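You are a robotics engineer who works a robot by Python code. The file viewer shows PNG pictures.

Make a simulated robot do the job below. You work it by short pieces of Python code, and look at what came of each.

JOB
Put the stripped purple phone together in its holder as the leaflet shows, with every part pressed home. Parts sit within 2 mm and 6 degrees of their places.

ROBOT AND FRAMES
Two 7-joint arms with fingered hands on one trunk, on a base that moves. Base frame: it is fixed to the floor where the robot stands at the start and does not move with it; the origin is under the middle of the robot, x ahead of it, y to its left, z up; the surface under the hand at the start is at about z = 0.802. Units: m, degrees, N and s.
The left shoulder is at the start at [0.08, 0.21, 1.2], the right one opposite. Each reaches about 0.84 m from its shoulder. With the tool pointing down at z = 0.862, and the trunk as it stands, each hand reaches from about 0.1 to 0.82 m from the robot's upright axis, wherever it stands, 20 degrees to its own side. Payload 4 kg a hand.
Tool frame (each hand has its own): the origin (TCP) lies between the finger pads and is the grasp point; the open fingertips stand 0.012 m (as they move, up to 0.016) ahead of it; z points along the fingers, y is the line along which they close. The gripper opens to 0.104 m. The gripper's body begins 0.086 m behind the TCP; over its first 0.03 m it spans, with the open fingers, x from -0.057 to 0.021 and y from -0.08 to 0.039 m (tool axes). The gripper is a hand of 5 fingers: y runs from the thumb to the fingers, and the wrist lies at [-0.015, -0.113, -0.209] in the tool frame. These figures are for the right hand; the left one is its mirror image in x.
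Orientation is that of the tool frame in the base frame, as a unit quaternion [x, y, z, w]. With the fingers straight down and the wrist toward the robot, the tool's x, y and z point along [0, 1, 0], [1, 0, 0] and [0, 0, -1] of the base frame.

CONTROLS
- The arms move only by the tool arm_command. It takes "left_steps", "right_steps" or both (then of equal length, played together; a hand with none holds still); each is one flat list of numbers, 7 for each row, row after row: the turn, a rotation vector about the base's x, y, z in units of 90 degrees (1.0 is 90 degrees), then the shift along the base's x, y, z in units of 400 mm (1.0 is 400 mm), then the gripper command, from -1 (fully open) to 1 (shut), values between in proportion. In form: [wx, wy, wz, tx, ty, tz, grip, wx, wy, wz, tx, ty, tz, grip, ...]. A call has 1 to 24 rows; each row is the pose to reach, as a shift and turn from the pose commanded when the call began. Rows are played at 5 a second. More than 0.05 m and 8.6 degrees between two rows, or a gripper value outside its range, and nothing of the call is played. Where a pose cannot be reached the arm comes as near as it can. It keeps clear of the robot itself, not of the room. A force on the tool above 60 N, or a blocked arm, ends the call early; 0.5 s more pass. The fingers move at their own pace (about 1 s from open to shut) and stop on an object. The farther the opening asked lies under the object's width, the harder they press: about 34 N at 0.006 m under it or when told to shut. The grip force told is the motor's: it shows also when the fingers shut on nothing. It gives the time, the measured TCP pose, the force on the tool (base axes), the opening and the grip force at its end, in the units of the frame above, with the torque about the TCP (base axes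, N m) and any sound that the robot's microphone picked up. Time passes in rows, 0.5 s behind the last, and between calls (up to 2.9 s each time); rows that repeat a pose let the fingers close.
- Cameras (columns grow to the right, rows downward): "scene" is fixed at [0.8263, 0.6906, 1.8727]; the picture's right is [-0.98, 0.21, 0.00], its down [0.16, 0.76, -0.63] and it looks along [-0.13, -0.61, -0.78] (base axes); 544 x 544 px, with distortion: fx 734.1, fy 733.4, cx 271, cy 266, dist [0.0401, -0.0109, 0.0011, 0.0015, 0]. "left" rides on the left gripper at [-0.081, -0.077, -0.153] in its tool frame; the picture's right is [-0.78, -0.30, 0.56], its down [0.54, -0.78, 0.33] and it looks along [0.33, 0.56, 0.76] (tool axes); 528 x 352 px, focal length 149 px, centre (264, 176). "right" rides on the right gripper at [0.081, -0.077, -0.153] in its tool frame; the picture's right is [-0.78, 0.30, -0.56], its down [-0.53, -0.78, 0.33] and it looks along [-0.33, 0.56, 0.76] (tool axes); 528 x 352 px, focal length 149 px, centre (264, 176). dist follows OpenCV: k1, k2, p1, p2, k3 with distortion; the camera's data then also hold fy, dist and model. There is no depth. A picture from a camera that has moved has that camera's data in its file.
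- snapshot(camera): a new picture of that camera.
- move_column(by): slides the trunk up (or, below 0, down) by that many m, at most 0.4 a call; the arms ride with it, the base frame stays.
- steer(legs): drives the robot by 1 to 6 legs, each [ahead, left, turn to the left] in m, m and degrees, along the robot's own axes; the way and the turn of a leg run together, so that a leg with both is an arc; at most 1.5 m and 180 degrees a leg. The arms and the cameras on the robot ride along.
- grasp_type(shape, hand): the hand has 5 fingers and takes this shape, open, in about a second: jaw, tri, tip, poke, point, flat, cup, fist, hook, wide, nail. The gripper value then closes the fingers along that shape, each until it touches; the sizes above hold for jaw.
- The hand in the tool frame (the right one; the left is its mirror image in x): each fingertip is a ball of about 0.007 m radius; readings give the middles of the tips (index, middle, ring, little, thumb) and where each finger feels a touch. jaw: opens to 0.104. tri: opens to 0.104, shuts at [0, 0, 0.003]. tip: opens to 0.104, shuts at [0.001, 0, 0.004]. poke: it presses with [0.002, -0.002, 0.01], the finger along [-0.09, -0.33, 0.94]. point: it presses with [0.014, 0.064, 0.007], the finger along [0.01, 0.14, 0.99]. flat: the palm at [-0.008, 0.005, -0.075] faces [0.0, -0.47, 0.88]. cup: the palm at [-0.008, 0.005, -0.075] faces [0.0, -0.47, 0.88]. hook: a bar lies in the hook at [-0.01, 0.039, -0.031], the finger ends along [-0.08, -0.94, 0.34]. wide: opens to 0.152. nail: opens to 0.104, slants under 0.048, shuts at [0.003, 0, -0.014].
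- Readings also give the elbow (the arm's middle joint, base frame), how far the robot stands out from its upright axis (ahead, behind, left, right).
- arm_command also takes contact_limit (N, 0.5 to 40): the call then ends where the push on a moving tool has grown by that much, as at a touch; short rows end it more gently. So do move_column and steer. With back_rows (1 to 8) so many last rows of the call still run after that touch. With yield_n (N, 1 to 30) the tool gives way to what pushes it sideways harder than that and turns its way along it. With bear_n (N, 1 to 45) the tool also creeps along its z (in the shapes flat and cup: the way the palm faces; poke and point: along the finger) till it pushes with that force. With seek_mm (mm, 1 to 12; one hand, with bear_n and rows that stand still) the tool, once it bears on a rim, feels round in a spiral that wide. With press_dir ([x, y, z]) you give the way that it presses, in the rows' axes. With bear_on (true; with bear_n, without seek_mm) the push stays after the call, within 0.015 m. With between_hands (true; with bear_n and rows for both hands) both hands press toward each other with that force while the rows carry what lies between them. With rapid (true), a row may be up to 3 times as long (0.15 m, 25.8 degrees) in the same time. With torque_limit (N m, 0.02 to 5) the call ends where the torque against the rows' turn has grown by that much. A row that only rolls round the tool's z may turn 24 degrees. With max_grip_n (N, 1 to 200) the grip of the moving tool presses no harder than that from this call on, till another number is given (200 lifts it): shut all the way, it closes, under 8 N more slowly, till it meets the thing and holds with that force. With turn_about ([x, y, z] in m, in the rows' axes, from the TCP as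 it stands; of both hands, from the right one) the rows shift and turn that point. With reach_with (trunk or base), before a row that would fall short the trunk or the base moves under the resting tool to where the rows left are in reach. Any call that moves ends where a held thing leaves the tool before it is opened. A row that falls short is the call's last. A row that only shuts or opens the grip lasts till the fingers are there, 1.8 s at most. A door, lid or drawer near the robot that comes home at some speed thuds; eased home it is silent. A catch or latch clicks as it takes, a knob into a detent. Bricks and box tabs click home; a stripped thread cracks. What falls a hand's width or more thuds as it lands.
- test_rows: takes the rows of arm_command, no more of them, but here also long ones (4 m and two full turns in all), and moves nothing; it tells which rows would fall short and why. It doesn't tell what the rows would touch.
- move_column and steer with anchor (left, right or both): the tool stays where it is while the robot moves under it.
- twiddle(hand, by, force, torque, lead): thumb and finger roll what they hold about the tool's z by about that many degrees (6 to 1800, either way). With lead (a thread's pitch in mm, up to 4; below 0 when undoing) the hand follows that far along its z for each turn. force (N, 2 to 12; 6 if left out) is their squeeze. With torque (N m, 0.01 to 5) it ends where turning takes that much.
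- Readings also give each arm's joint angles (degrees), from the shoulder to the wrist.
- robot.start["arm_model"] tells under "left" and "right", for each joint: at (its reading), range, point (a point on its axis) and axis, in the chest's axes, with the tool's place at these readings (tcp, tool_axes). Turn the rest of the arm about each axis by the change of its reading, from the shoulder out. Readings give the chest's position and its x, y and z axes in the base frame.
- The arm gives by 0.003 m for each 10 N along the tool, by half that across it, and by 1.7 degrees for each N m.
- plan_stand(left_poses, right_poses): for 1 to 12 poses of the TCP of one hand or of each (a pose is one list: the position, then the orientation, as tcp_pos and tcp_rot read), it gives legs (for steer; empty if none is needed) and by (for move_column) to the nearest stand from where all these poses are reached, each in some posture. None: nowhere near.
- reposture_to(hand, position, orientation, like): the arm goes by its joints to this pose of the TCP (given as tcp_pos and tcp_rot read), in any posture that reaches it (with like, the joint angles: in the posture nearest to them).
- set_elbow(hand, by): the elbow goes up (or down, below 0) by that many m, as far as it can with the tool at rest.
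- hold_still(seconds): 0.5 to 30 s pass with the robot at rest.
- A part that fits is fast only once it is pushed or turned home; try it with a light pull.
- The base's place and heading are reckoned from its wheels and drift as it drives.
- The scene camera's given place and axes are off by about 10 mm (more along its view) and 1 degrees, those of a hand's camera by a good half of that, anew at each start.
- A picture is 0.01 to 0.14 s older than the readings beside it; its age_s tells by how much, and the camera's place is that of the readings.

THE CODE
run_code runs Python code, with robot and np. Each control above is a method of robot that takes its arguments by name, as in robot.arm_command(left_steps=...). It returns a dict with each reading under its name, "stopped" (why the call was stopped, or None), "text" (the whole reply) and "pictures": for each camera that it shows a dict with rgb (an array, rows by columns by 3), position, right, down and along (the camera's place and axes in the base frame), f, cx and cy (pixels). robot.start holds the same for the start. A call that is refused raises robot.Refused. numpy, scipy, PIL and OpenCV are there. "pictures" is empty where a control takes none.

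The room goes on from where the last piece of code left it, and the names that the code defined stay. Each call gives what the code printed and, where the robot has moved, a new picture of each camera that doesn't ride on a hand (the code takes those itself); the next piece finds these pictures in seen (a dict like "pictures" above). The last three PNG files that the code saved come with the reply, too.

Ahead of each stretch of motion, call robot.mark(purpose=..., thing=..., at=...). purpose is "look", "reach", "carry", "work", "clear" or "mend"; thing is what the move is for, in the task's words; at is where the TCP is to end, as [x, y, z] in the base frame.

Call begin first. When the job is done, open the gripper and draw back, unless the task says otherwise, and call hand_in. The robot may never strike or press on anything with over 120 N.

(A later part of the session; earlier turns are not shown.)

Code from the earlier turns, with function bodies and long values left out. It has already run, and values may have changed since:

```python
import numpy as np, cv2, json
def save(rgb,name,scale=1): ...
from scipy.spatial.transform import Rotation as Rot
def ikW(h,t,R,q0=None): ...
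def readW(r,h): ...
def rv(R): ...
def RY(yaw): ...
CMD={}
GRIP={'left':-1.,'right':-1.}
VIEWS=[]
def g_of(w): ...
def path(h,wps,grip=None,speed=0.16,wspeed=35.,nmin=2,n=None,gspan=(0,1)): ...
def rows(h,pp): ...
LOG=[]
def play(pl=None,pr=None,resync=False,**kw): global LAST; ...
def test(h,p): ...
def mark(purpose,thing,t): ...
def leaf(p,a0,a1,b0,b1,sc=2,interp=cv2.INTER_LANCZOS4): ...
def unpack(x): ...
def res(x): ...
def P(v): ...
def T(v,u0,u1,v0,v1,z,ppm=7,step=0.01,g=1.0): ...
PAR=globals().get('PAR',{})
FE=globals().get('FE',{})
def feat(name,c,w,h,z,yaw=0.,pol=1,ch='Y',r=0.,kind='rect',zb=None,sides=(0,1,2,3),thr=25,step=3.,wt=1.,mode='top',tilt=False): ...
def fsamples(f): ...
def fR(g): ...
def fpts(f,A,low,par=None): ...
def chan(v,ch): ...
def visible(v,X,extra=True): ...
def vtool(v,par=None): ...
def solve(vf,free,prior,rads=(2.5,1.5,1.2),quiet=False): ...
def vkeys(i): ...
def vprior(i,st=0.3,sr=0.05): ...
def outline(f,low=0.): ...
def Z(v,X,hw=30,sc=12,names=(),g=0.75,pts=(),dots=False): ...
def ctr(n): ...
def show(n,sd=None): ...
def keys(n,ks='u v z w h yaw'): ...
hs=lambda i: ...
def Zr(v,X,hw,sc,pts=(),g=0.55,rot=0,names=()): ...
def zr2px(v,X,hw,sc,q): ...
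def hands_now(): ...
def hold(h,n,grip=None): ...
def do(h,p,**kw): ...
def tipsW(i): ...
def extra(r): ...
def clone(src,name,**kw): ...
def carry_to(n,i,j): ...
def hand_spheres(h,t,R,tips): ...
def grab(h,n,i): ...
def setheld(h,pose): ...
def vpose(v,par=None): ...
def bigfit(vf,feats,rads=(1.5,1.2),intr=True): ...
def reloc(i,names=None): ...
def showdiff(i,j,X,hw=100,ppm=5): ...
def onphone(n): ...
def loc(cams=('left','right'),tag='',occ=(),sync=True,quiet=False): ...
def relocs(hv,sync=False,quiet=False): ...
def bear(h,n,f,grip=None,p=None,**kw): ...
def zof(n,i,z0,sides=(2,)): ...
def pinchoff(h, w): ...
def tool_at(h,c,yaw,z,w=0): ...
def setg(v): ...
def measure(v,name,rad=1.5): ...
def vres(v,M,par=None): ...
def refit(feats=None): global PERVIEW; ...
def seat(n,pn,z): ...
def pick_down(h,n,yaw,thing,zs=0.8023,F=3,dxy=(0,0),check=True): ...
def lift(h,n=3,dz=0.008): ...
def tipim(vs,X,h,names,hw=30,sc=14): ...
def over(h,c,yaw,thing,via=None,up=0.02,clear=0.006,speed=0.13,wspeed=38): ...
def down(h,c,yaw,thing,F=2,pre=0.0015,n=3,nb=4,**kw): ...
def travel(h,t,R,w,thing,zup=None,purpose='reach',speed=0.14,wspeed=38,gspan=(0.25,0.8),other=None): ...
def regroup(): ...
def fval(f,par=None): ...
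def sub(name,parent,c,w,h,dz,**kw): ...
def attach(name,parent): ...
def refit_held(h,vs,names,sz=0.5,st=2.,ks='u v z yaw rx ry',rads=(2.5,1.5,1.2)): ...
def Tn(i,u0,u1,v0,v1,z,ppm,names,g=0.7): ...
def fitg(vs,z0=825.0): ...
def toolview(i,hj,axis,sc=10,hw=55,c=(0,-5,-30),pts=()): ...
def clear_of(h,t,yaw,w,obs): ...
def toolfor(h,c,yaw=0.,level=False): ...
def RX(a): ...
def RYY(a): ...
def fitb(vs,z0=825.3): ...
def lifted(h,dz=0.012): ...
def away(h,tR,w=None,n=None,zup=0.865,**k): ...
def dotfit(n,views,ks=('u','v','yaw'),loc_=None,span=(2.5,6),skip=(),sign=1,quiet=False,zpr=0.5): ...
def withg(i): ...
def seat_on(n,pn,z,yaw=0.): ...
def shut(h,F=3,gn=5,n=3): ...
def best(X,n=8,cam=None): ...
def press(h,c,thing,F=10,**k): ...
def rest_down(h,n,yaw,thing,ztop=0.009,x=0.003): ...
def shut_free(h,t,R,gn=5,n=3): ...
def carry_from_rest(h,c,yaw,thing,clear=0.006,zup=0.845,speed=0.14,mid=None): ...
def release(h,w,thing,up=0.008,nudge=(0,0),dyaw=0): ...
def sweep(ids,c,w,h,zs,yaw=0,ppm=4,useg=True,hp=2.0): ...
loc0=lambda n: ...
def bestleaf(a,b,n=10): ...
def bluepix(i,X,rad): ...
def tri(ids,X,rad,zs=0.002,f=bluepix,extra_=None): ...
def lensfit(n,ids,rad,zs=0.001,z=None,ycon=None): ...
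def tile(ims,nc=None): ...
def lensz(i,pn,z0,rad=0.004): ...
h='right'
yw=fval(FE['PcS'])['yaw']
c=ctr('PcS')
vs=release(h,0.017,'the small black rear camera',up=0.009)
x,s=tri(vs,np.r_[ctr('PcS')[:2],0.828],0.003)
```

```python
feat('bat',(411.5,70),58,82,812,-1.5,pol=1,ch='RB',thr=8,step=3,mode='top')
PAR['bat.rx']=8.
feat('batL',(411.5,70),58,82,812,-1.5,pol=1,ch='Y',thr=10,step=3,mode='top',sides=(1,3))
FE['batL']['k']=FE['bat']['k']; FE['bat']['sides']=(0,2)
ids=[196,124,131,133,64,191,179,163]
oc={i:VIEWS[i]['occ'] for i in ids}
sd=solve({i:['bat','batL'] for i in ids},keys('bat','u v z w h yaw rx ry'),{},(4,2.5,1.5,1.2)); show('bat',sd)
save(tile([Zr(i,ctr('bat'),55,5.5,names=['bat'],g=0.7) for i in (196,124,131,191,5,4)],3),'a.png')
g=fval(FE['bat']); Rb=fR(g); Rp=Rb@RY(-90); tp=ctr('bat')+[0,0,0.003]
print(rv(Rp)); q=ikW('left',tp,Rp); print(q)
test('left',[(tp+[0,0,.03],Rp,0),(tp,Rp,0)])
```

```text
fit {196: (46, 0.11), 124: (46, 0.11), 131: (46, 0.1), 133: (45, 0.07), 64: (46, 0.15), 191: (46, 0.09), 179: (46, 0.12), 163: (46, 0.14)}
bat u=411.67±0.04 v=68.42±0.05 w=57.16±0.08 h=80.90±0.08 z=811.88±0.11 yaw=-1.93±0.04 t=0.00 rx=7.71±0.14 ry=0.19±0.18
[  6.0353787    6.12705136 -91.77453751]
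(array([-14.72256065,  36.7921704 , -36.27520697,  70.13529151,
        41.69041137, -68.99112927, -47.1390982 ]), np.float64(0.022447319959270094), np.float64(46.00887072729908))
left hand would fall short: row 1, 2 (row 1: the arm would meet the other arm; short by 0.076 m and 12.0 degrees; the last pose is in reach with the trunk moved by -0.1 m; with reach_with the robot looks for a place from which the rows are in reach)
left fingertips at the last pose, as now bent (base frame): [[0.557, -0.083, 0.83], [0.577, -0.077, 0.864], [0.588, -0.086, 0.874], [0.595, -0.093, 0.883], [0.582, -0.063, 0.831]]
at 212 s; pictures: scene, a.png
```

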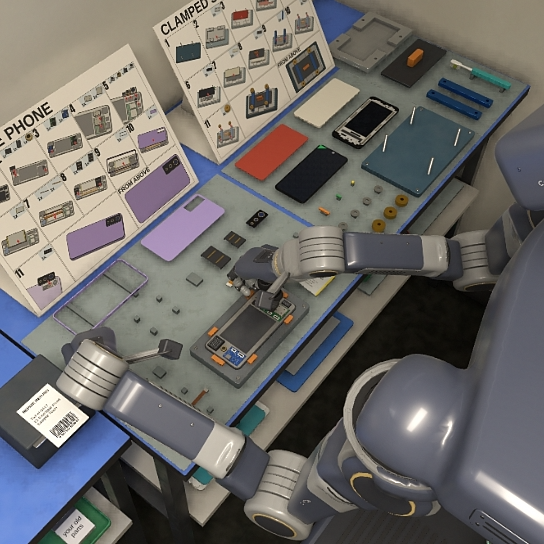

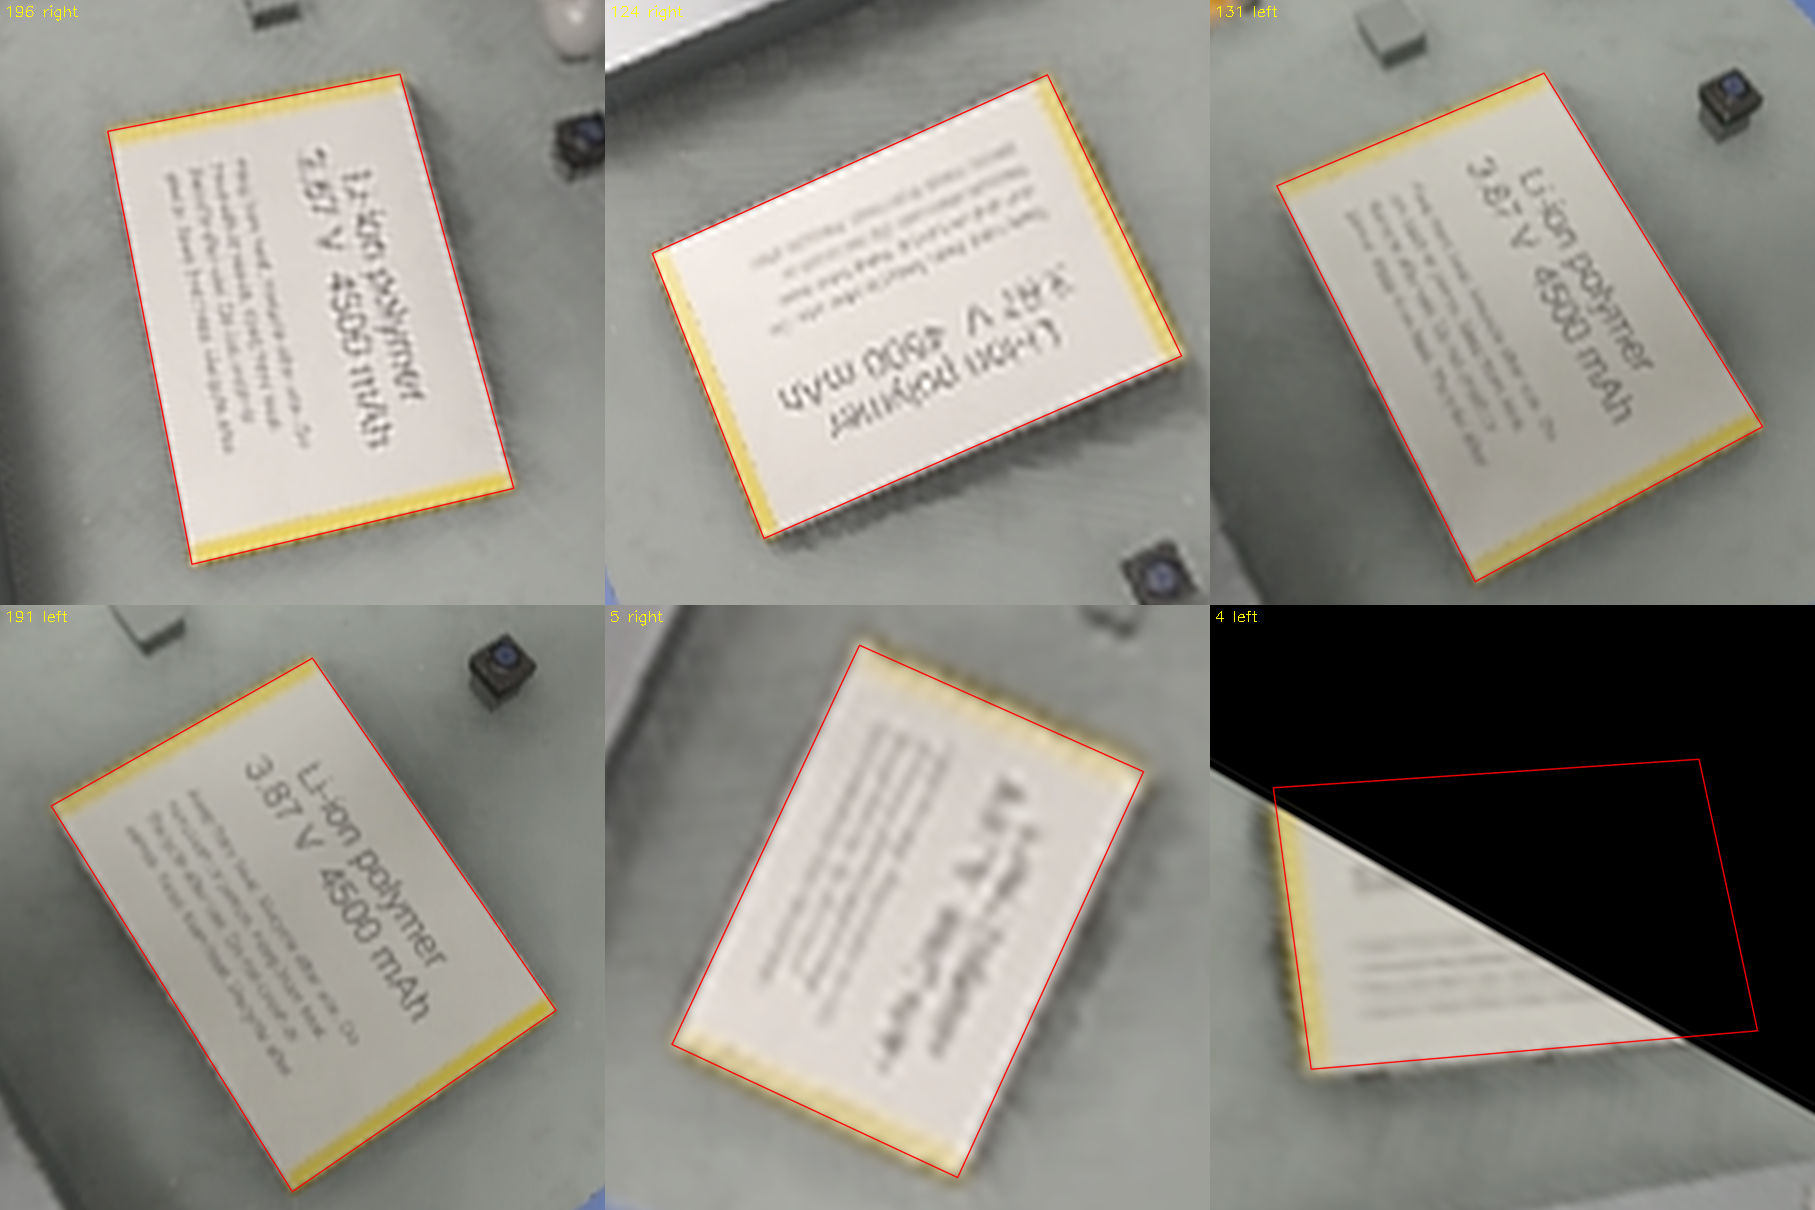

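```python
h='left'
g=fval(FE['bat']); Rb=fR(g); Rp=Rb@RY(-90); cb=ctr('bat')
mark('reach','the battery',cb+Rp@[-0.001,0,-0.003])
r=robot.grasp_type(shape='tri',hand='left'); LAST=r; GRIP['left']=-1.; LOG.append({k:v for k,v in r.items() if k!='pictures'})
print(r['left_fingertips'],r['left_gripper_width'],r['stopped'])
PARK2=(np.array([.505,.175,.868]),RY(33))
pr=away('right',PARK2,0.020,n=9)
th=cb+Rp@[-0.001,0,-0.022]
pl=path('left',[(np.array([.2,.12,.875]),RY(-58)),(th+[-0.035,0.004,0.03],Rot.from_matrix([Rp,Rp,RY(-80)]).mean().as_matrix()),(th,Rp)],g_of(0.074),speed=0.16,gspan=(0.3,0.9))
pr=pr+[pr[-1]]*(len(pl)-len(pr)); print(len(pl))
print(robot.test_rows(left_steps=rows('left',pl),right_steps=rows('right',pr))['text'])
print(np.round([np.r_[a[0],b[0]]*1000 for a,b in zip(pl,pr)]))
```

```text
[[-0.008, 0.0584, 0.0031], [0.009, 0.0557, 0.0032], [0.0247, -0.0069, -0.0546], [0.036, -0.008, -0.0624], [-0.0018, -0.0558, 0.0027]] 0.0963 None
14
every row is in reach
left fingertips at the last pose, as now bent (base frame): [[0.519, -0.104, 0.83], [0.531, -0.118, 0.832], [0.586, -0.083, 0.893], [0.593, -0.09, 0.901], [0.615, -0.037, 0.833]]
right fingertips at the last pose, as now bent (base frame): [[0.59, -0.22, 0.88], [0.567, -0.226, 0.914], [0.559, -0.24, 0.922], [0.554, -0.25, 0.929], [0.559, -0.211, 0.882]]
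[[ 38. 158. 871. 297. 100. 848.]
 [ 61. 153. 872. 309. 105. 859.]
 [ 89. 147. 873. 341. 116. 865.]
 [119. 140. 874. 372. 127. 866.]
 [152. 132. 875. 404. 139. 867.]
 [187. 123. 875. 434. 150. 867.]
 [222. 114. 875. 463. 160. 868.]
 [258. 102. 874. 487. 168. 868.]
 [294.  91. 872. 505. 175. 868.]
 [326.  80. 870. 505. 175. 868.]
 [355.  73. 867. 505. 175. 868.]
 [379.  68. 863. 505. 175. 868.]
 [398.  66. 849. 505. 175. 868.]
 [412.  64. 834. 505. 175. 868.]]
at 213 s; pictures: scene
```

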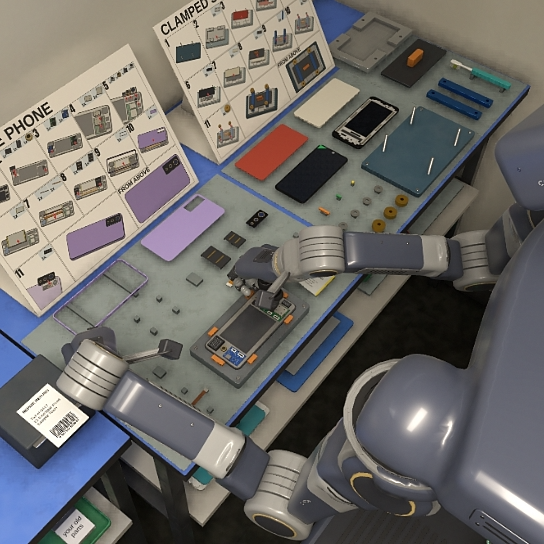

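```python
r=play(pl,pr); print(r['left_fingertips'])
vs=loc(tag='bat_hover',occ=['bat'])
sd=solve({i:['bat','batL'] for i in vs},keys('bat','u v yaw'),{},(2,1.2)); show('bat',sd)
def tips3(vs,X,h,names,hw=55,sc=8,idx=(0,1,4)):
    i=[j for j in vs if VIEWS[j]['cam']==h][0]; tp=tipsW(i); pts=[(tp[k],.007) for k in idx]
    return [Zr(j,X,hw,sc,pts,names=names) for j in vs]
save(tile(tips3(vs,ctr('bat'),h,['bat'])),'a.png')
def tipsin(i,n):
    g=fval(FE[n]); return ((tipsW(i)-ctr(n))@fR(g)*1000).round(1)
print(tipsin(vs[0],'bat'))
```

```text
[216.5] left read [413.2  62.8 833.3] [  6.1   6.2 -91.9] cmd [411.6  64.5 833.5] [  6.    6.1 -91.8] F [-0.2  0.1 -0.3] w 0.0755 gf 0.1 stopped None {}
[216.5] right read [506.3 175.  866.2] [ 0.2  0.2 33. ] cmd [505. 175. 868.] [ 0.  0. 33.] F [0.6 0.  1. ] w 0.0201 gf 0.0 stopped None {}
[[-0.0083, 0.0444, 0.0042], [0.0089, 0.0441, 0.0043], [0.0254, -0.0079, -0.0564], [0.036, -0.008, -0.0624], [-0.0001, -0.0444, 0.0028]]
view 207 left: tool [413.46  62.35 832.3 ] [  6.12   6.2  -91.81] minus cmd [ 1.85 -2.13 -1.25] d [-0.11 -0.31 -0.53  0.    0.06  0.06] n 212 res 0.09
view 208 right: tool [505.52 175.25 866.97] [ 0.14  0.1  32.97] minus cmd [ 0.52  0.25 -1.03] d [-0.31 -0.05  0.49 -0.03  0.01 -0.05] n 150 res 0.06
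phone shift [ 0.65 -0.25 -0.21]
fit {207: (7, 0.09), 208: (0, None)}
bat u=411.35±2.76 v=67.67±1.39 w=57.16 h=80.90 z=811.88 yaw=-1.38±4.03 t=0.00 rx=7.71 ry=0.19
[[ 46.5 -11.2  16.8]
 [ 46.4   6.   16.7]
 [ -5.6  22.9  77.4]
 [ -5.6  33.5  83.4]
 [-42.2  -2.1  18.1]]
at 217 s; pictures: scene, a.png
```

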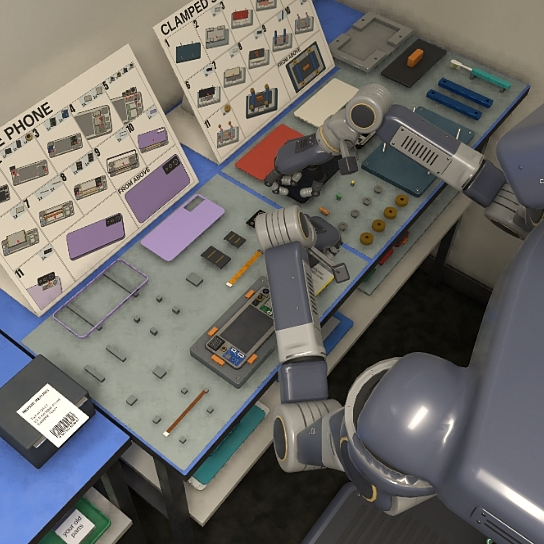

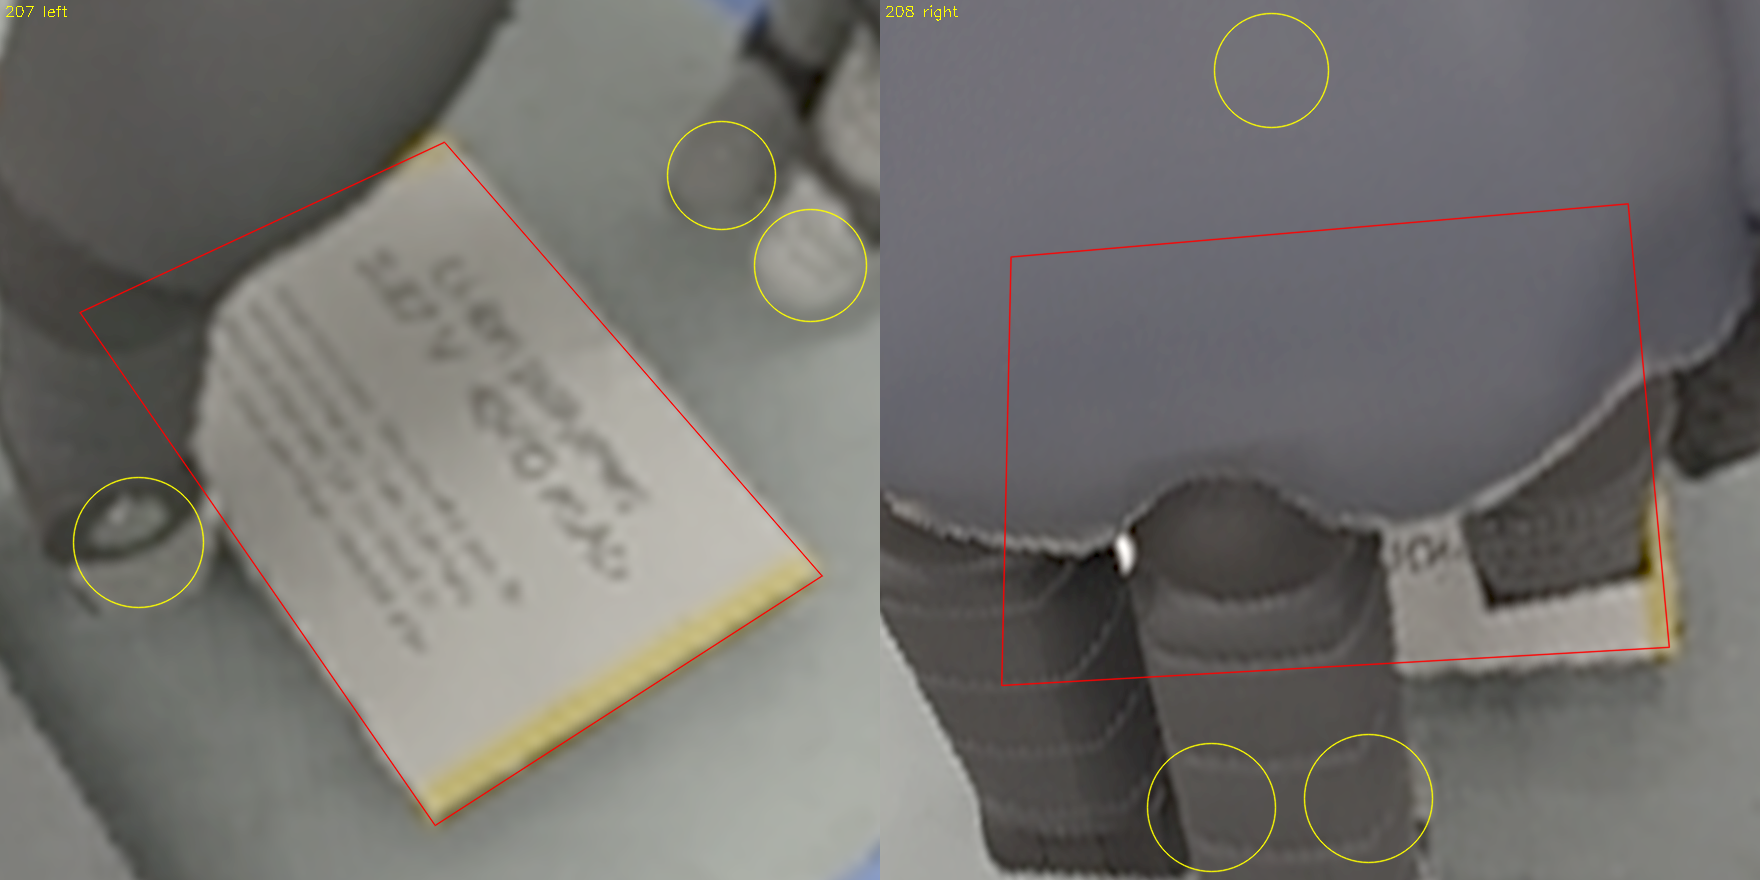

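```python
PAR.update({'bat.u':411.67,'bat.v':68.42,'bat.z':811.88,'bat.yaw':-1.93})
def Rloc(rx=0,ry=0,rz=0): return Rot.from_rotvec(np.radians([rx,ry,rz])).as_matrix()
Rg=Rp@Rloc(rx=-1.0); print((Rg@[0,0.036,0.0042]-Rg@[0,-0.036,0.0028])@Rb*1000)
tg=cb+Rb@[0,0.001,0.0024]
mark('reach','the battery',tg)
p=path(h,[(tg,Rg)],n=5); r=do(h,p+[p[-1]]); print(r['left_fingertips'])
vs=loc(tag='bat_down',occ=[])
sd=solve({vs[0]:['bat','batL']},keys('bat','u v yaw'),{},(2,1.2)); show('bat',sd)
print(tipsin(vs[0],'bat'))
save(tile(tips3(vs,ctr('bat'),h,['bat'])),'a.png')
```

```text
[ 7.20134674e+01  1.63588937e-14 -1.43213510e-01]
[217.8] left read [410.7  70.  817.1] [  6.8   5.5 -91.7] cmd [411.7  69.1 814.4] [  6.8   5.3 -91.8] F [ 0.2 -0.1  0.4] w 0.0755 gf 0.0 stopped None {}
[[-0.0083, 0.0444, 0.0042], [0.0089, 0.0441, 0.0043], [0.0254, -0.0079, -0.0564], [0.036, -0.008, -0.0624], [-0.0001, -0.0444, 0.0028]]
view 209 left: tool [411.35  70.16 816.  ] [  6.82   5.5  -91.74] minus cmd [-0.35  1.07  1.61] d [ 0.14 -0.13 -0.52  0.03  0.03 -0.01] n 191 res 0.1
view 210 right: tool [505.51 175.58 867.18] [ 0.13  0.1  32.99] minus cmd [-0.01  0.33  0.22] d [-0.38 -0.08  0.51 -0.04 -0.   -0.04] n 164 res 0.06
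phone shift [ 0.48 -0.16 -0.27]
fit {209: (23, 0.11)}
bat u=411.95±0.25 v=68.70±0.09 w=57.16 h=80.90 z=811.88 yaw=-1.92±0.29 t=0.00 rx=7.71 ry=0.19
[[ 43.8  -6.2   0.4]
 [ 43.5  11.    0.3]
 [ -9.5  27.3  60.2]
 [ -9.7  37.8  66.2]
 [-45.    1.8   0.4]]
at 218 s; pictures: scene, a.png
```

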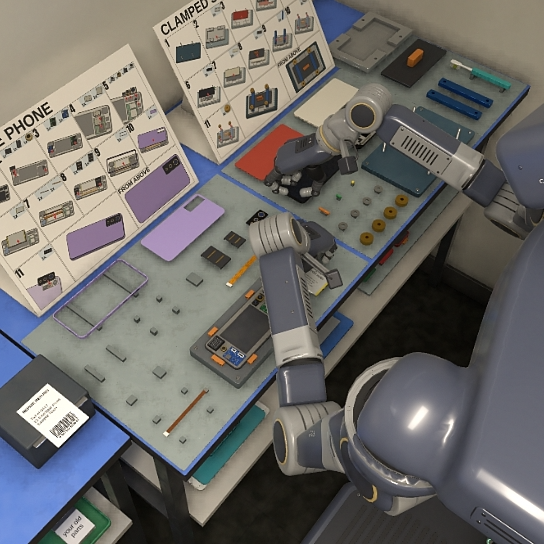

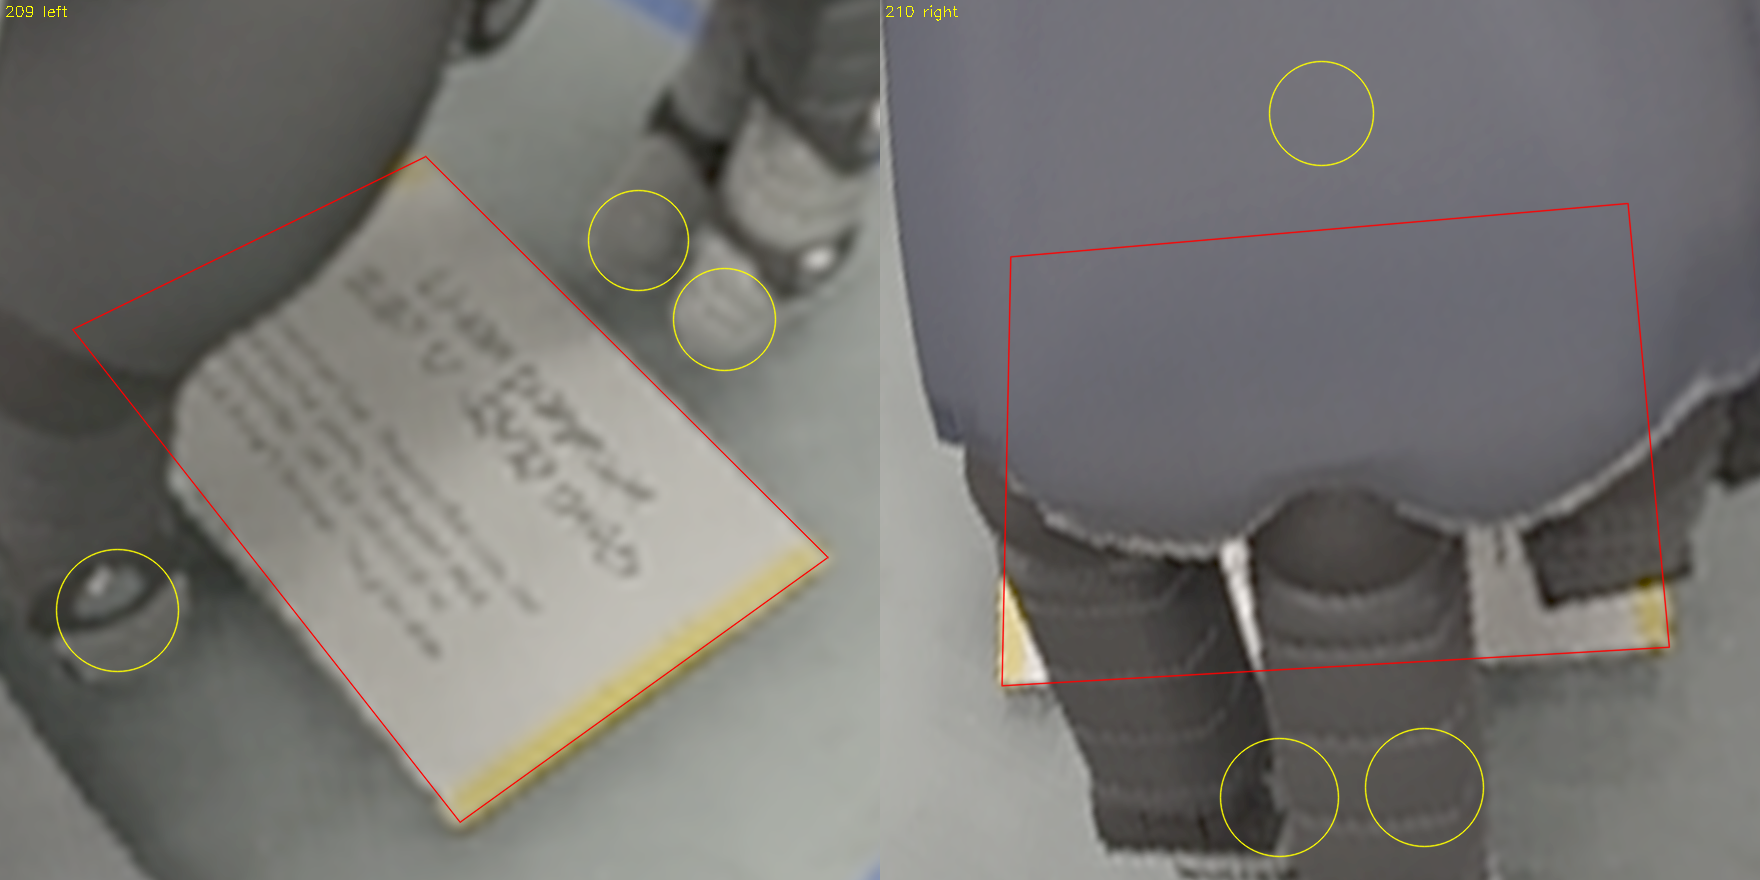

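```python
tg2=CMD[h][0]+Rb@[0.0004,-0.0008,-0.0017]; Rg=CMD[h][1]
r=do(h,[(tg2,Rg,GRIP[h])]+[(tg2,Rg,1.0)]*3,max_grip_n=10); print(r['left_fingertips'])
vs=loc(tag='bat_shut',occ=[])
clone('bat','batH'); clone('batL','batHL'); FE['batHL']['k']=FE['batH']['k']
sd=solve({vs[0]:['batH','batHL']},keys('batH','u v yaw rx'),{'batH.rx':(7.7,1)},(2,1.2)); show('batH',sd)
print(tipsin(vs[0],'batH')); grab(h,'batH',vs[0])
save(tile(tips3(vs,ctr('batH'),h,['batH'])),'a.png')
```

```text
[219.7] left read [411.6  68.7 816.5] [  6.8   5.5 -91.7] cmd [411.7  69.6 814.2] [  6.8   5.5 -91.7] F [0.4 0.7 1.3] w 0.052 gf 10.1 stopped None {'left_mean force': [-0.02, 0.16, 0.27], 'left_touch': [[-0.0094, 0.0273, 0.0038], [0.0092, 0.0274, 0.0035], None, None, [0.0, -0.0313, 0.0052]], 'right_mean force': [-0.06, -0.01, 0.09]}
[[-0.0082, 0.0315, 0.0042], [0.0094, 0.0315, 0.004], [0.025, -0.0067, -0.0611], [0.0361, -0.0066, -0.0653], [0.0005, -0.0356, 0.003]]
view 211 left: tool [411.75  68.99 815.43] [  6.86   5.54 -91.75] minus cmd [ 0.03 -0.59  1.22] d [-0.16 -0.06 -0.32  0.08  0.01 -0.05] n 196 res 0.09
view 212 right: tool [505.55 175.42 867.17] [ 0.17  0.08 33.  ] minus cmd [ 0.04 -0.16 -0.02] d [-0.4  -0.18  0.49  0.01 -0.   -0.03] n 163 res 0.06
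phone shift [ 0.41 -0.2  -0.25]
fit {211: (23, 0.09)}
batH u=410.01±0.35 v=68.79±0.19 w=57.16 h=80.90 z=811.88 yaw=-1.81±0.29 t=0.00 rx=7.00±0.91 ry=0.19
[[ 33.3  -7.5  -0.3]
 [ 33.3  10.1   0.1]
 [ -5.9  24.8  64.9]
 [ -5.9  35.8  69.2]
 [-33.8   1.3  -0.1]]
in hand [-0.74 -1.78  3.46] yaw 89.95
at 220 s; pictures: scene, a.png
```

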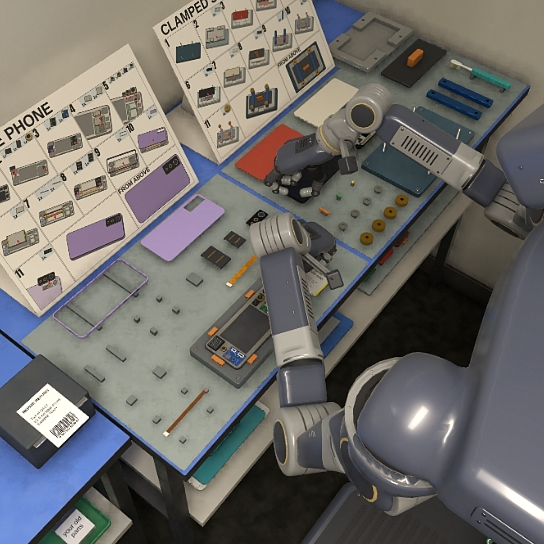

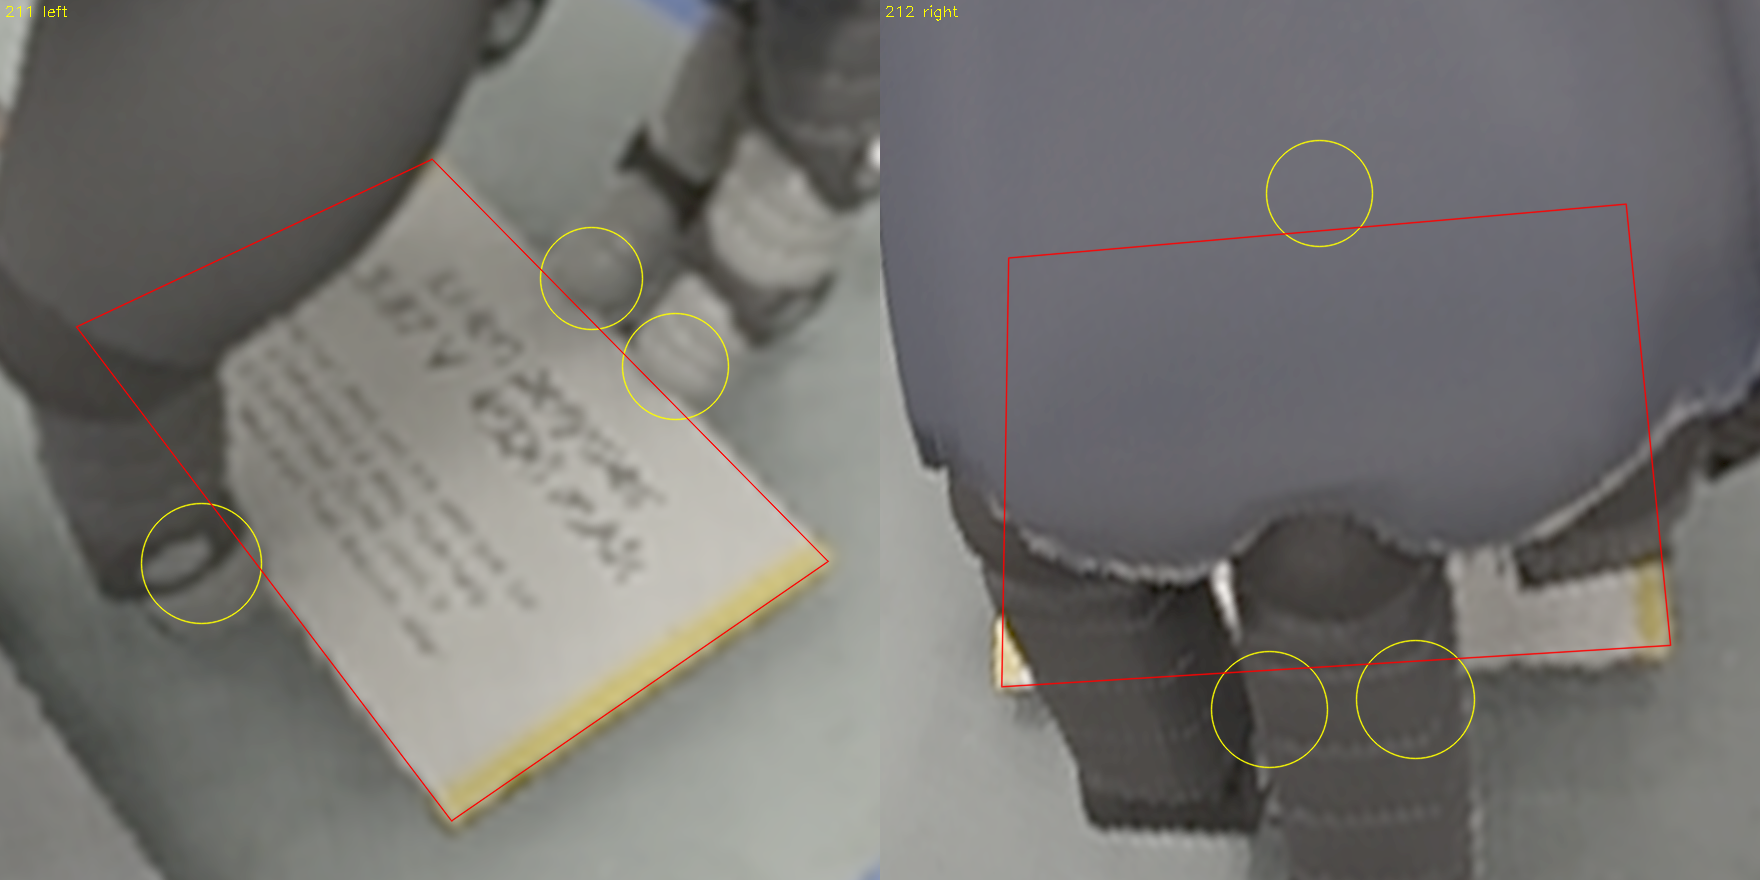

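```python
PAR['batH.rx']=7.5; grab(h,'batH',vs[0])
mark('carry','the battery',ctr('Pbat')+[0,0,0.011])
r=lift(h,3,0.007); print(r['left_fingertips'])
setheld(h,readW(r,h)); vs=loc(tag='bat_lift',occ=[]); setheld(h,vtool(VIEWS[vs[0]])); show('batH')
refit_held(h,vs,['batH','batHL'],sz=1.0,st=3)
print(tipsin(vs[0],'batH'))
save(tile(tips3(vs,ctr('batH'),h,['batH'])),'a.png')
```

```text
in hand [-0.74 -1.78  3.46] yaw 89.95
[220.8] left read [411.7  68.8 827.3] [  7.    5.5 -91.6] cmd [411.7  68.8 827.3] [  6.9   5.5 -91.8] F [0.9 1.  0.4] w 0.0228 gf 0.0 stopped stopped in row 3 (left hand): the held thing left the tool; the commanded pose is now the measured one {'left_touch': [[-0.0119, 0.0203, 0.0121], None, None, None, None], 'stopped in row 3 (left hand)': 'the held thing left the tool; the commanded pose is now the measured one'}
[-0.0088, 0.0189, 0.004] [-0.0004, -0.0184, 0.0032]
[[-0.0088, 0.0189, 0.004], [0.0088, 0.0189, 0.0035], [0.0253, -0.0071, -0.0562], [0.0369, -0.0089, -0.0619], [-0.0004, -0.0184, 0.0032]]
view 213 left: tool [411.81  69.24 826.04] [  6.87   5.5  -91.76] minus cmd [ 0.12  0.48 -1.26] d [-0.04  0.12 -0.57  0.03  0.03 -0.07] n 206 res 0.09
view 214 right: tool [505.53 175.49 867.16] [ 0.15  0.08 32.99] minus cmd [-0.02  0.07 -0.  ] d [-0.39 -0.13  0.49 -0.01 -0.01 -0.03] n 143 res 0.06
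phone shift [ 0.5  -0.21 -0.26]
batH u=410.07 v=69.04 w=57.16 h=80.90 z=822.49 yaw=-1.80 t=0.00 rx=7.48 ry=0.15
fit {213: (13, 0.11), 214: (0, None)}
batH u=409.98±10.00 v=66.41±0.63 w=57.16 h=80.90 z=822.49±1.00 yaw=-0.31±1.02 t=0.00 rx=7.48±3.00 ry=0.15±2.99
in hand [-3.35 -1.78  3.1 ] yaw 91.45
[[ 20.5  -6.   -0.5]
 [ 21.   11.6   0.1]
 [ -5.7  28.4  59.4]
 [ -7.3  40.   65.1]
 [-16.5   3.4  -0.4]]
at 221 s; pictures: scene, a.png
```

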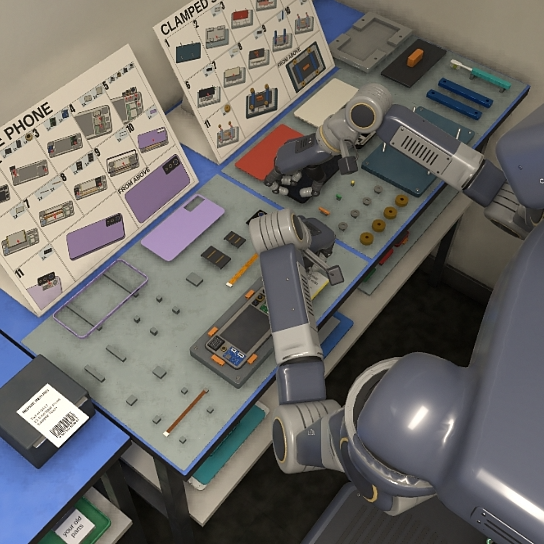

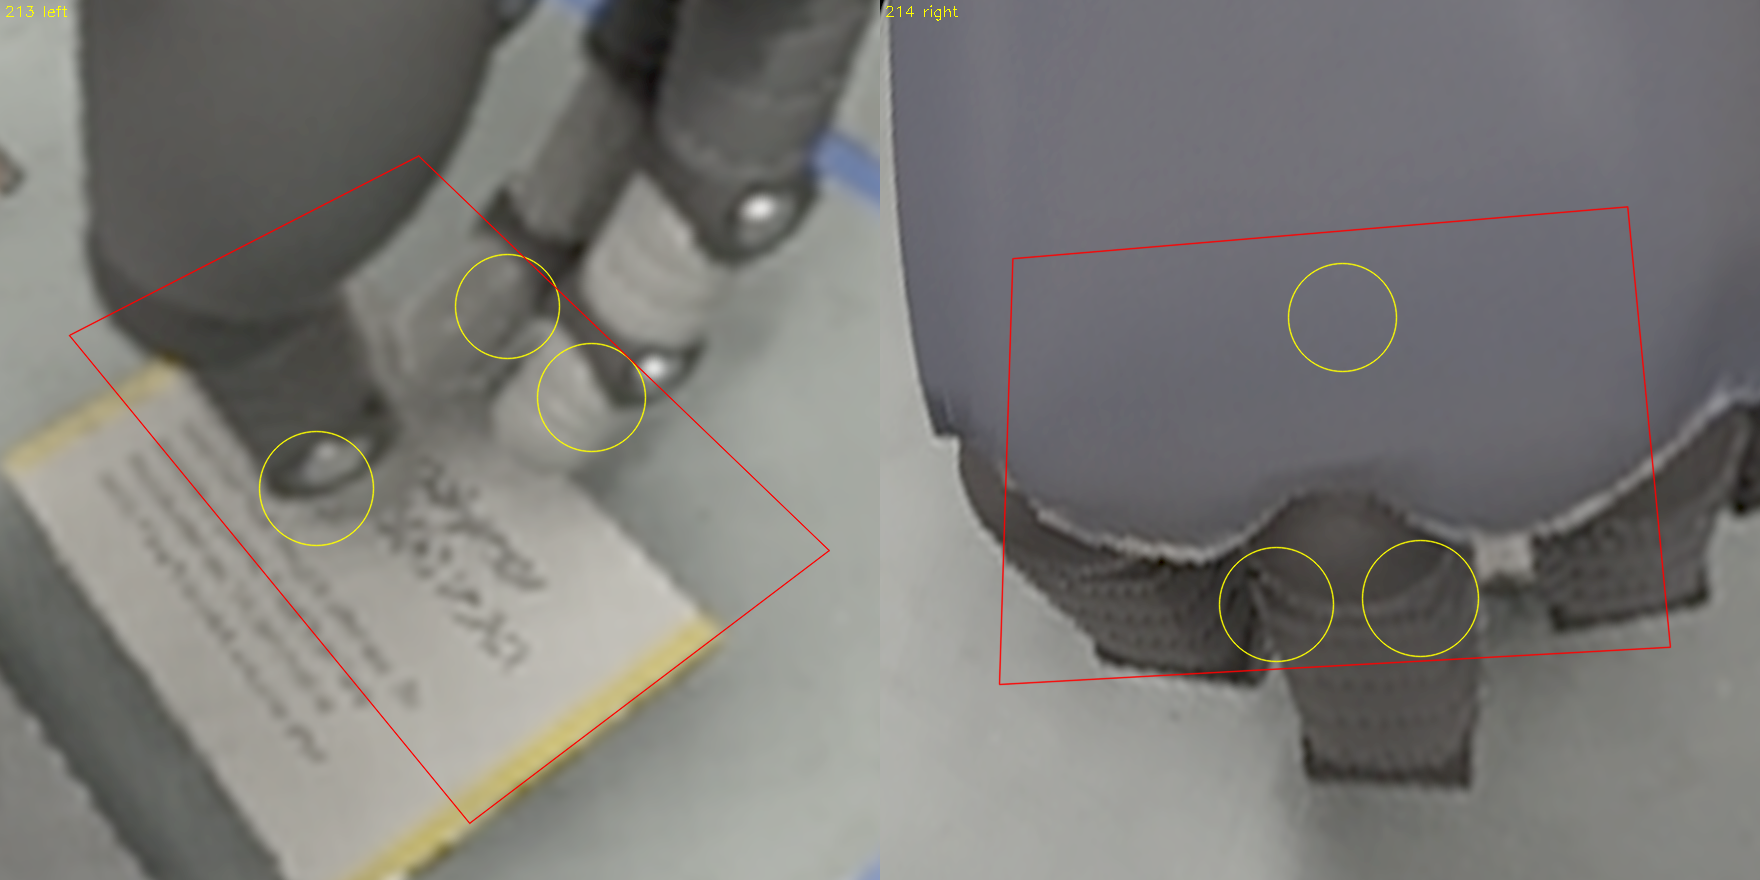

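```python
vs=loc(('left','right','scene'),tag='bat_slipped',occ=[])
save(tile([P(VIEWS[vs[0]])['rgb'],P(VIEWS[vs[1]])['rgb']]),'c.png',1.7)
save(tile([T(VIEWS[i],.34,.46,.0,.13,.812,5.2,g=0.7) for i in vs]),'a.png')
print(LAST['text'][:1500])
```

```text
view 215 left: tool [411.82  69.24 826.06] [  6.83   5.48 -91.76] minus cmd [0.01 0.01 0.02] d [-0.03  0.13 -0.55 -0.01  0.04 -0.07] n 199 res 0.08
view 216 right: tool [505.5  175.57 867.1 ] [ 0.11  0.09 33.01] minus cmd [-0.03  0.07 -0.06] d [-0.42 -0.06  0.44 -0.05 -0.02 -0.02] n 155 res 0.07
phone shift [ 0.53 -0.19 -0.27]
time: 220.8
left_tcp_pos: [0.5745, -0.0771, 0.8273]
left_tcp_rot: [0.901, -0.428, 0.059, 0.036]
left_wrist_force: [0.0, -1.3, 0.4]
left_moment: [0.03, -0.03, 0.01]
left_gripper_width: 0.0228
left_gripper_force: 0.0
left_shape: tri
left_fingertips: [[-0.0088, 0.0189, 0.004], [0.0088, 0.0189, 0.0035], [0.0253, -0.0071, -0.0562], [0.0369, -0.0089, -0.0619], [-0.0004, -0.0184, 0.0032]]
left_touch: [[-0.0119, 0.0203, 0.0121], -, -, -, -]
left_joint angles: [-25.4, 33.7, -16.7, 72.4, 33.8, -74.7, -52.6]
left_elbow: [0.6667, 0.2929, 0.9391]
right_tcp_pos: [0.5729, -0.2197, 0.8664]
right_tcp_rot: [0.799, 0.601, 0.002, 0.001]
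right_wrist_force: [-0.6, 0.5, 0.5]
right_moment: [-0.01, 0.05, 0.0]
right_gripper_width: 0.0201
right_gripper_force: 0.1
right_shape: nail
right_fingertips: [[0.0027, 0.0179, -0.0138], [-0.0094, -0.0038, -0.0465], [-0.0252, -0.0076, -0.0554], [-0.0357, -0.0081, -0.0614], [0.0033, -0.0183, -0.0152]]
right_joint angles: [55.4, 43.9, -60.4, 85.4, 53.8, -72.2, -24.0]
right_elbow: [0.2356, -0.0284, 0.9782]
left joints allow a turn about the tool's z of: [80.0, -170.0]
trunk travel left (down, up): [-0.575, 0.265]
robot x, y, heading: [0.4027, 0.3617, -49.1]
stands out: [0.6, 0.27, 0.295, 0.454]
chest position: [0.4093, 0.3578, 1.2008]
chest axes: [[0.6535, -0.7569, -0.0026], [0.7569, 0.6535, 0.0013], [0.0007, -0.0028, 1.0]]
stopped in row 3 (left hand): the held thing left the tool; the commanded pose is now the measured one
at 221 s; pictures: c.png, a.png
```

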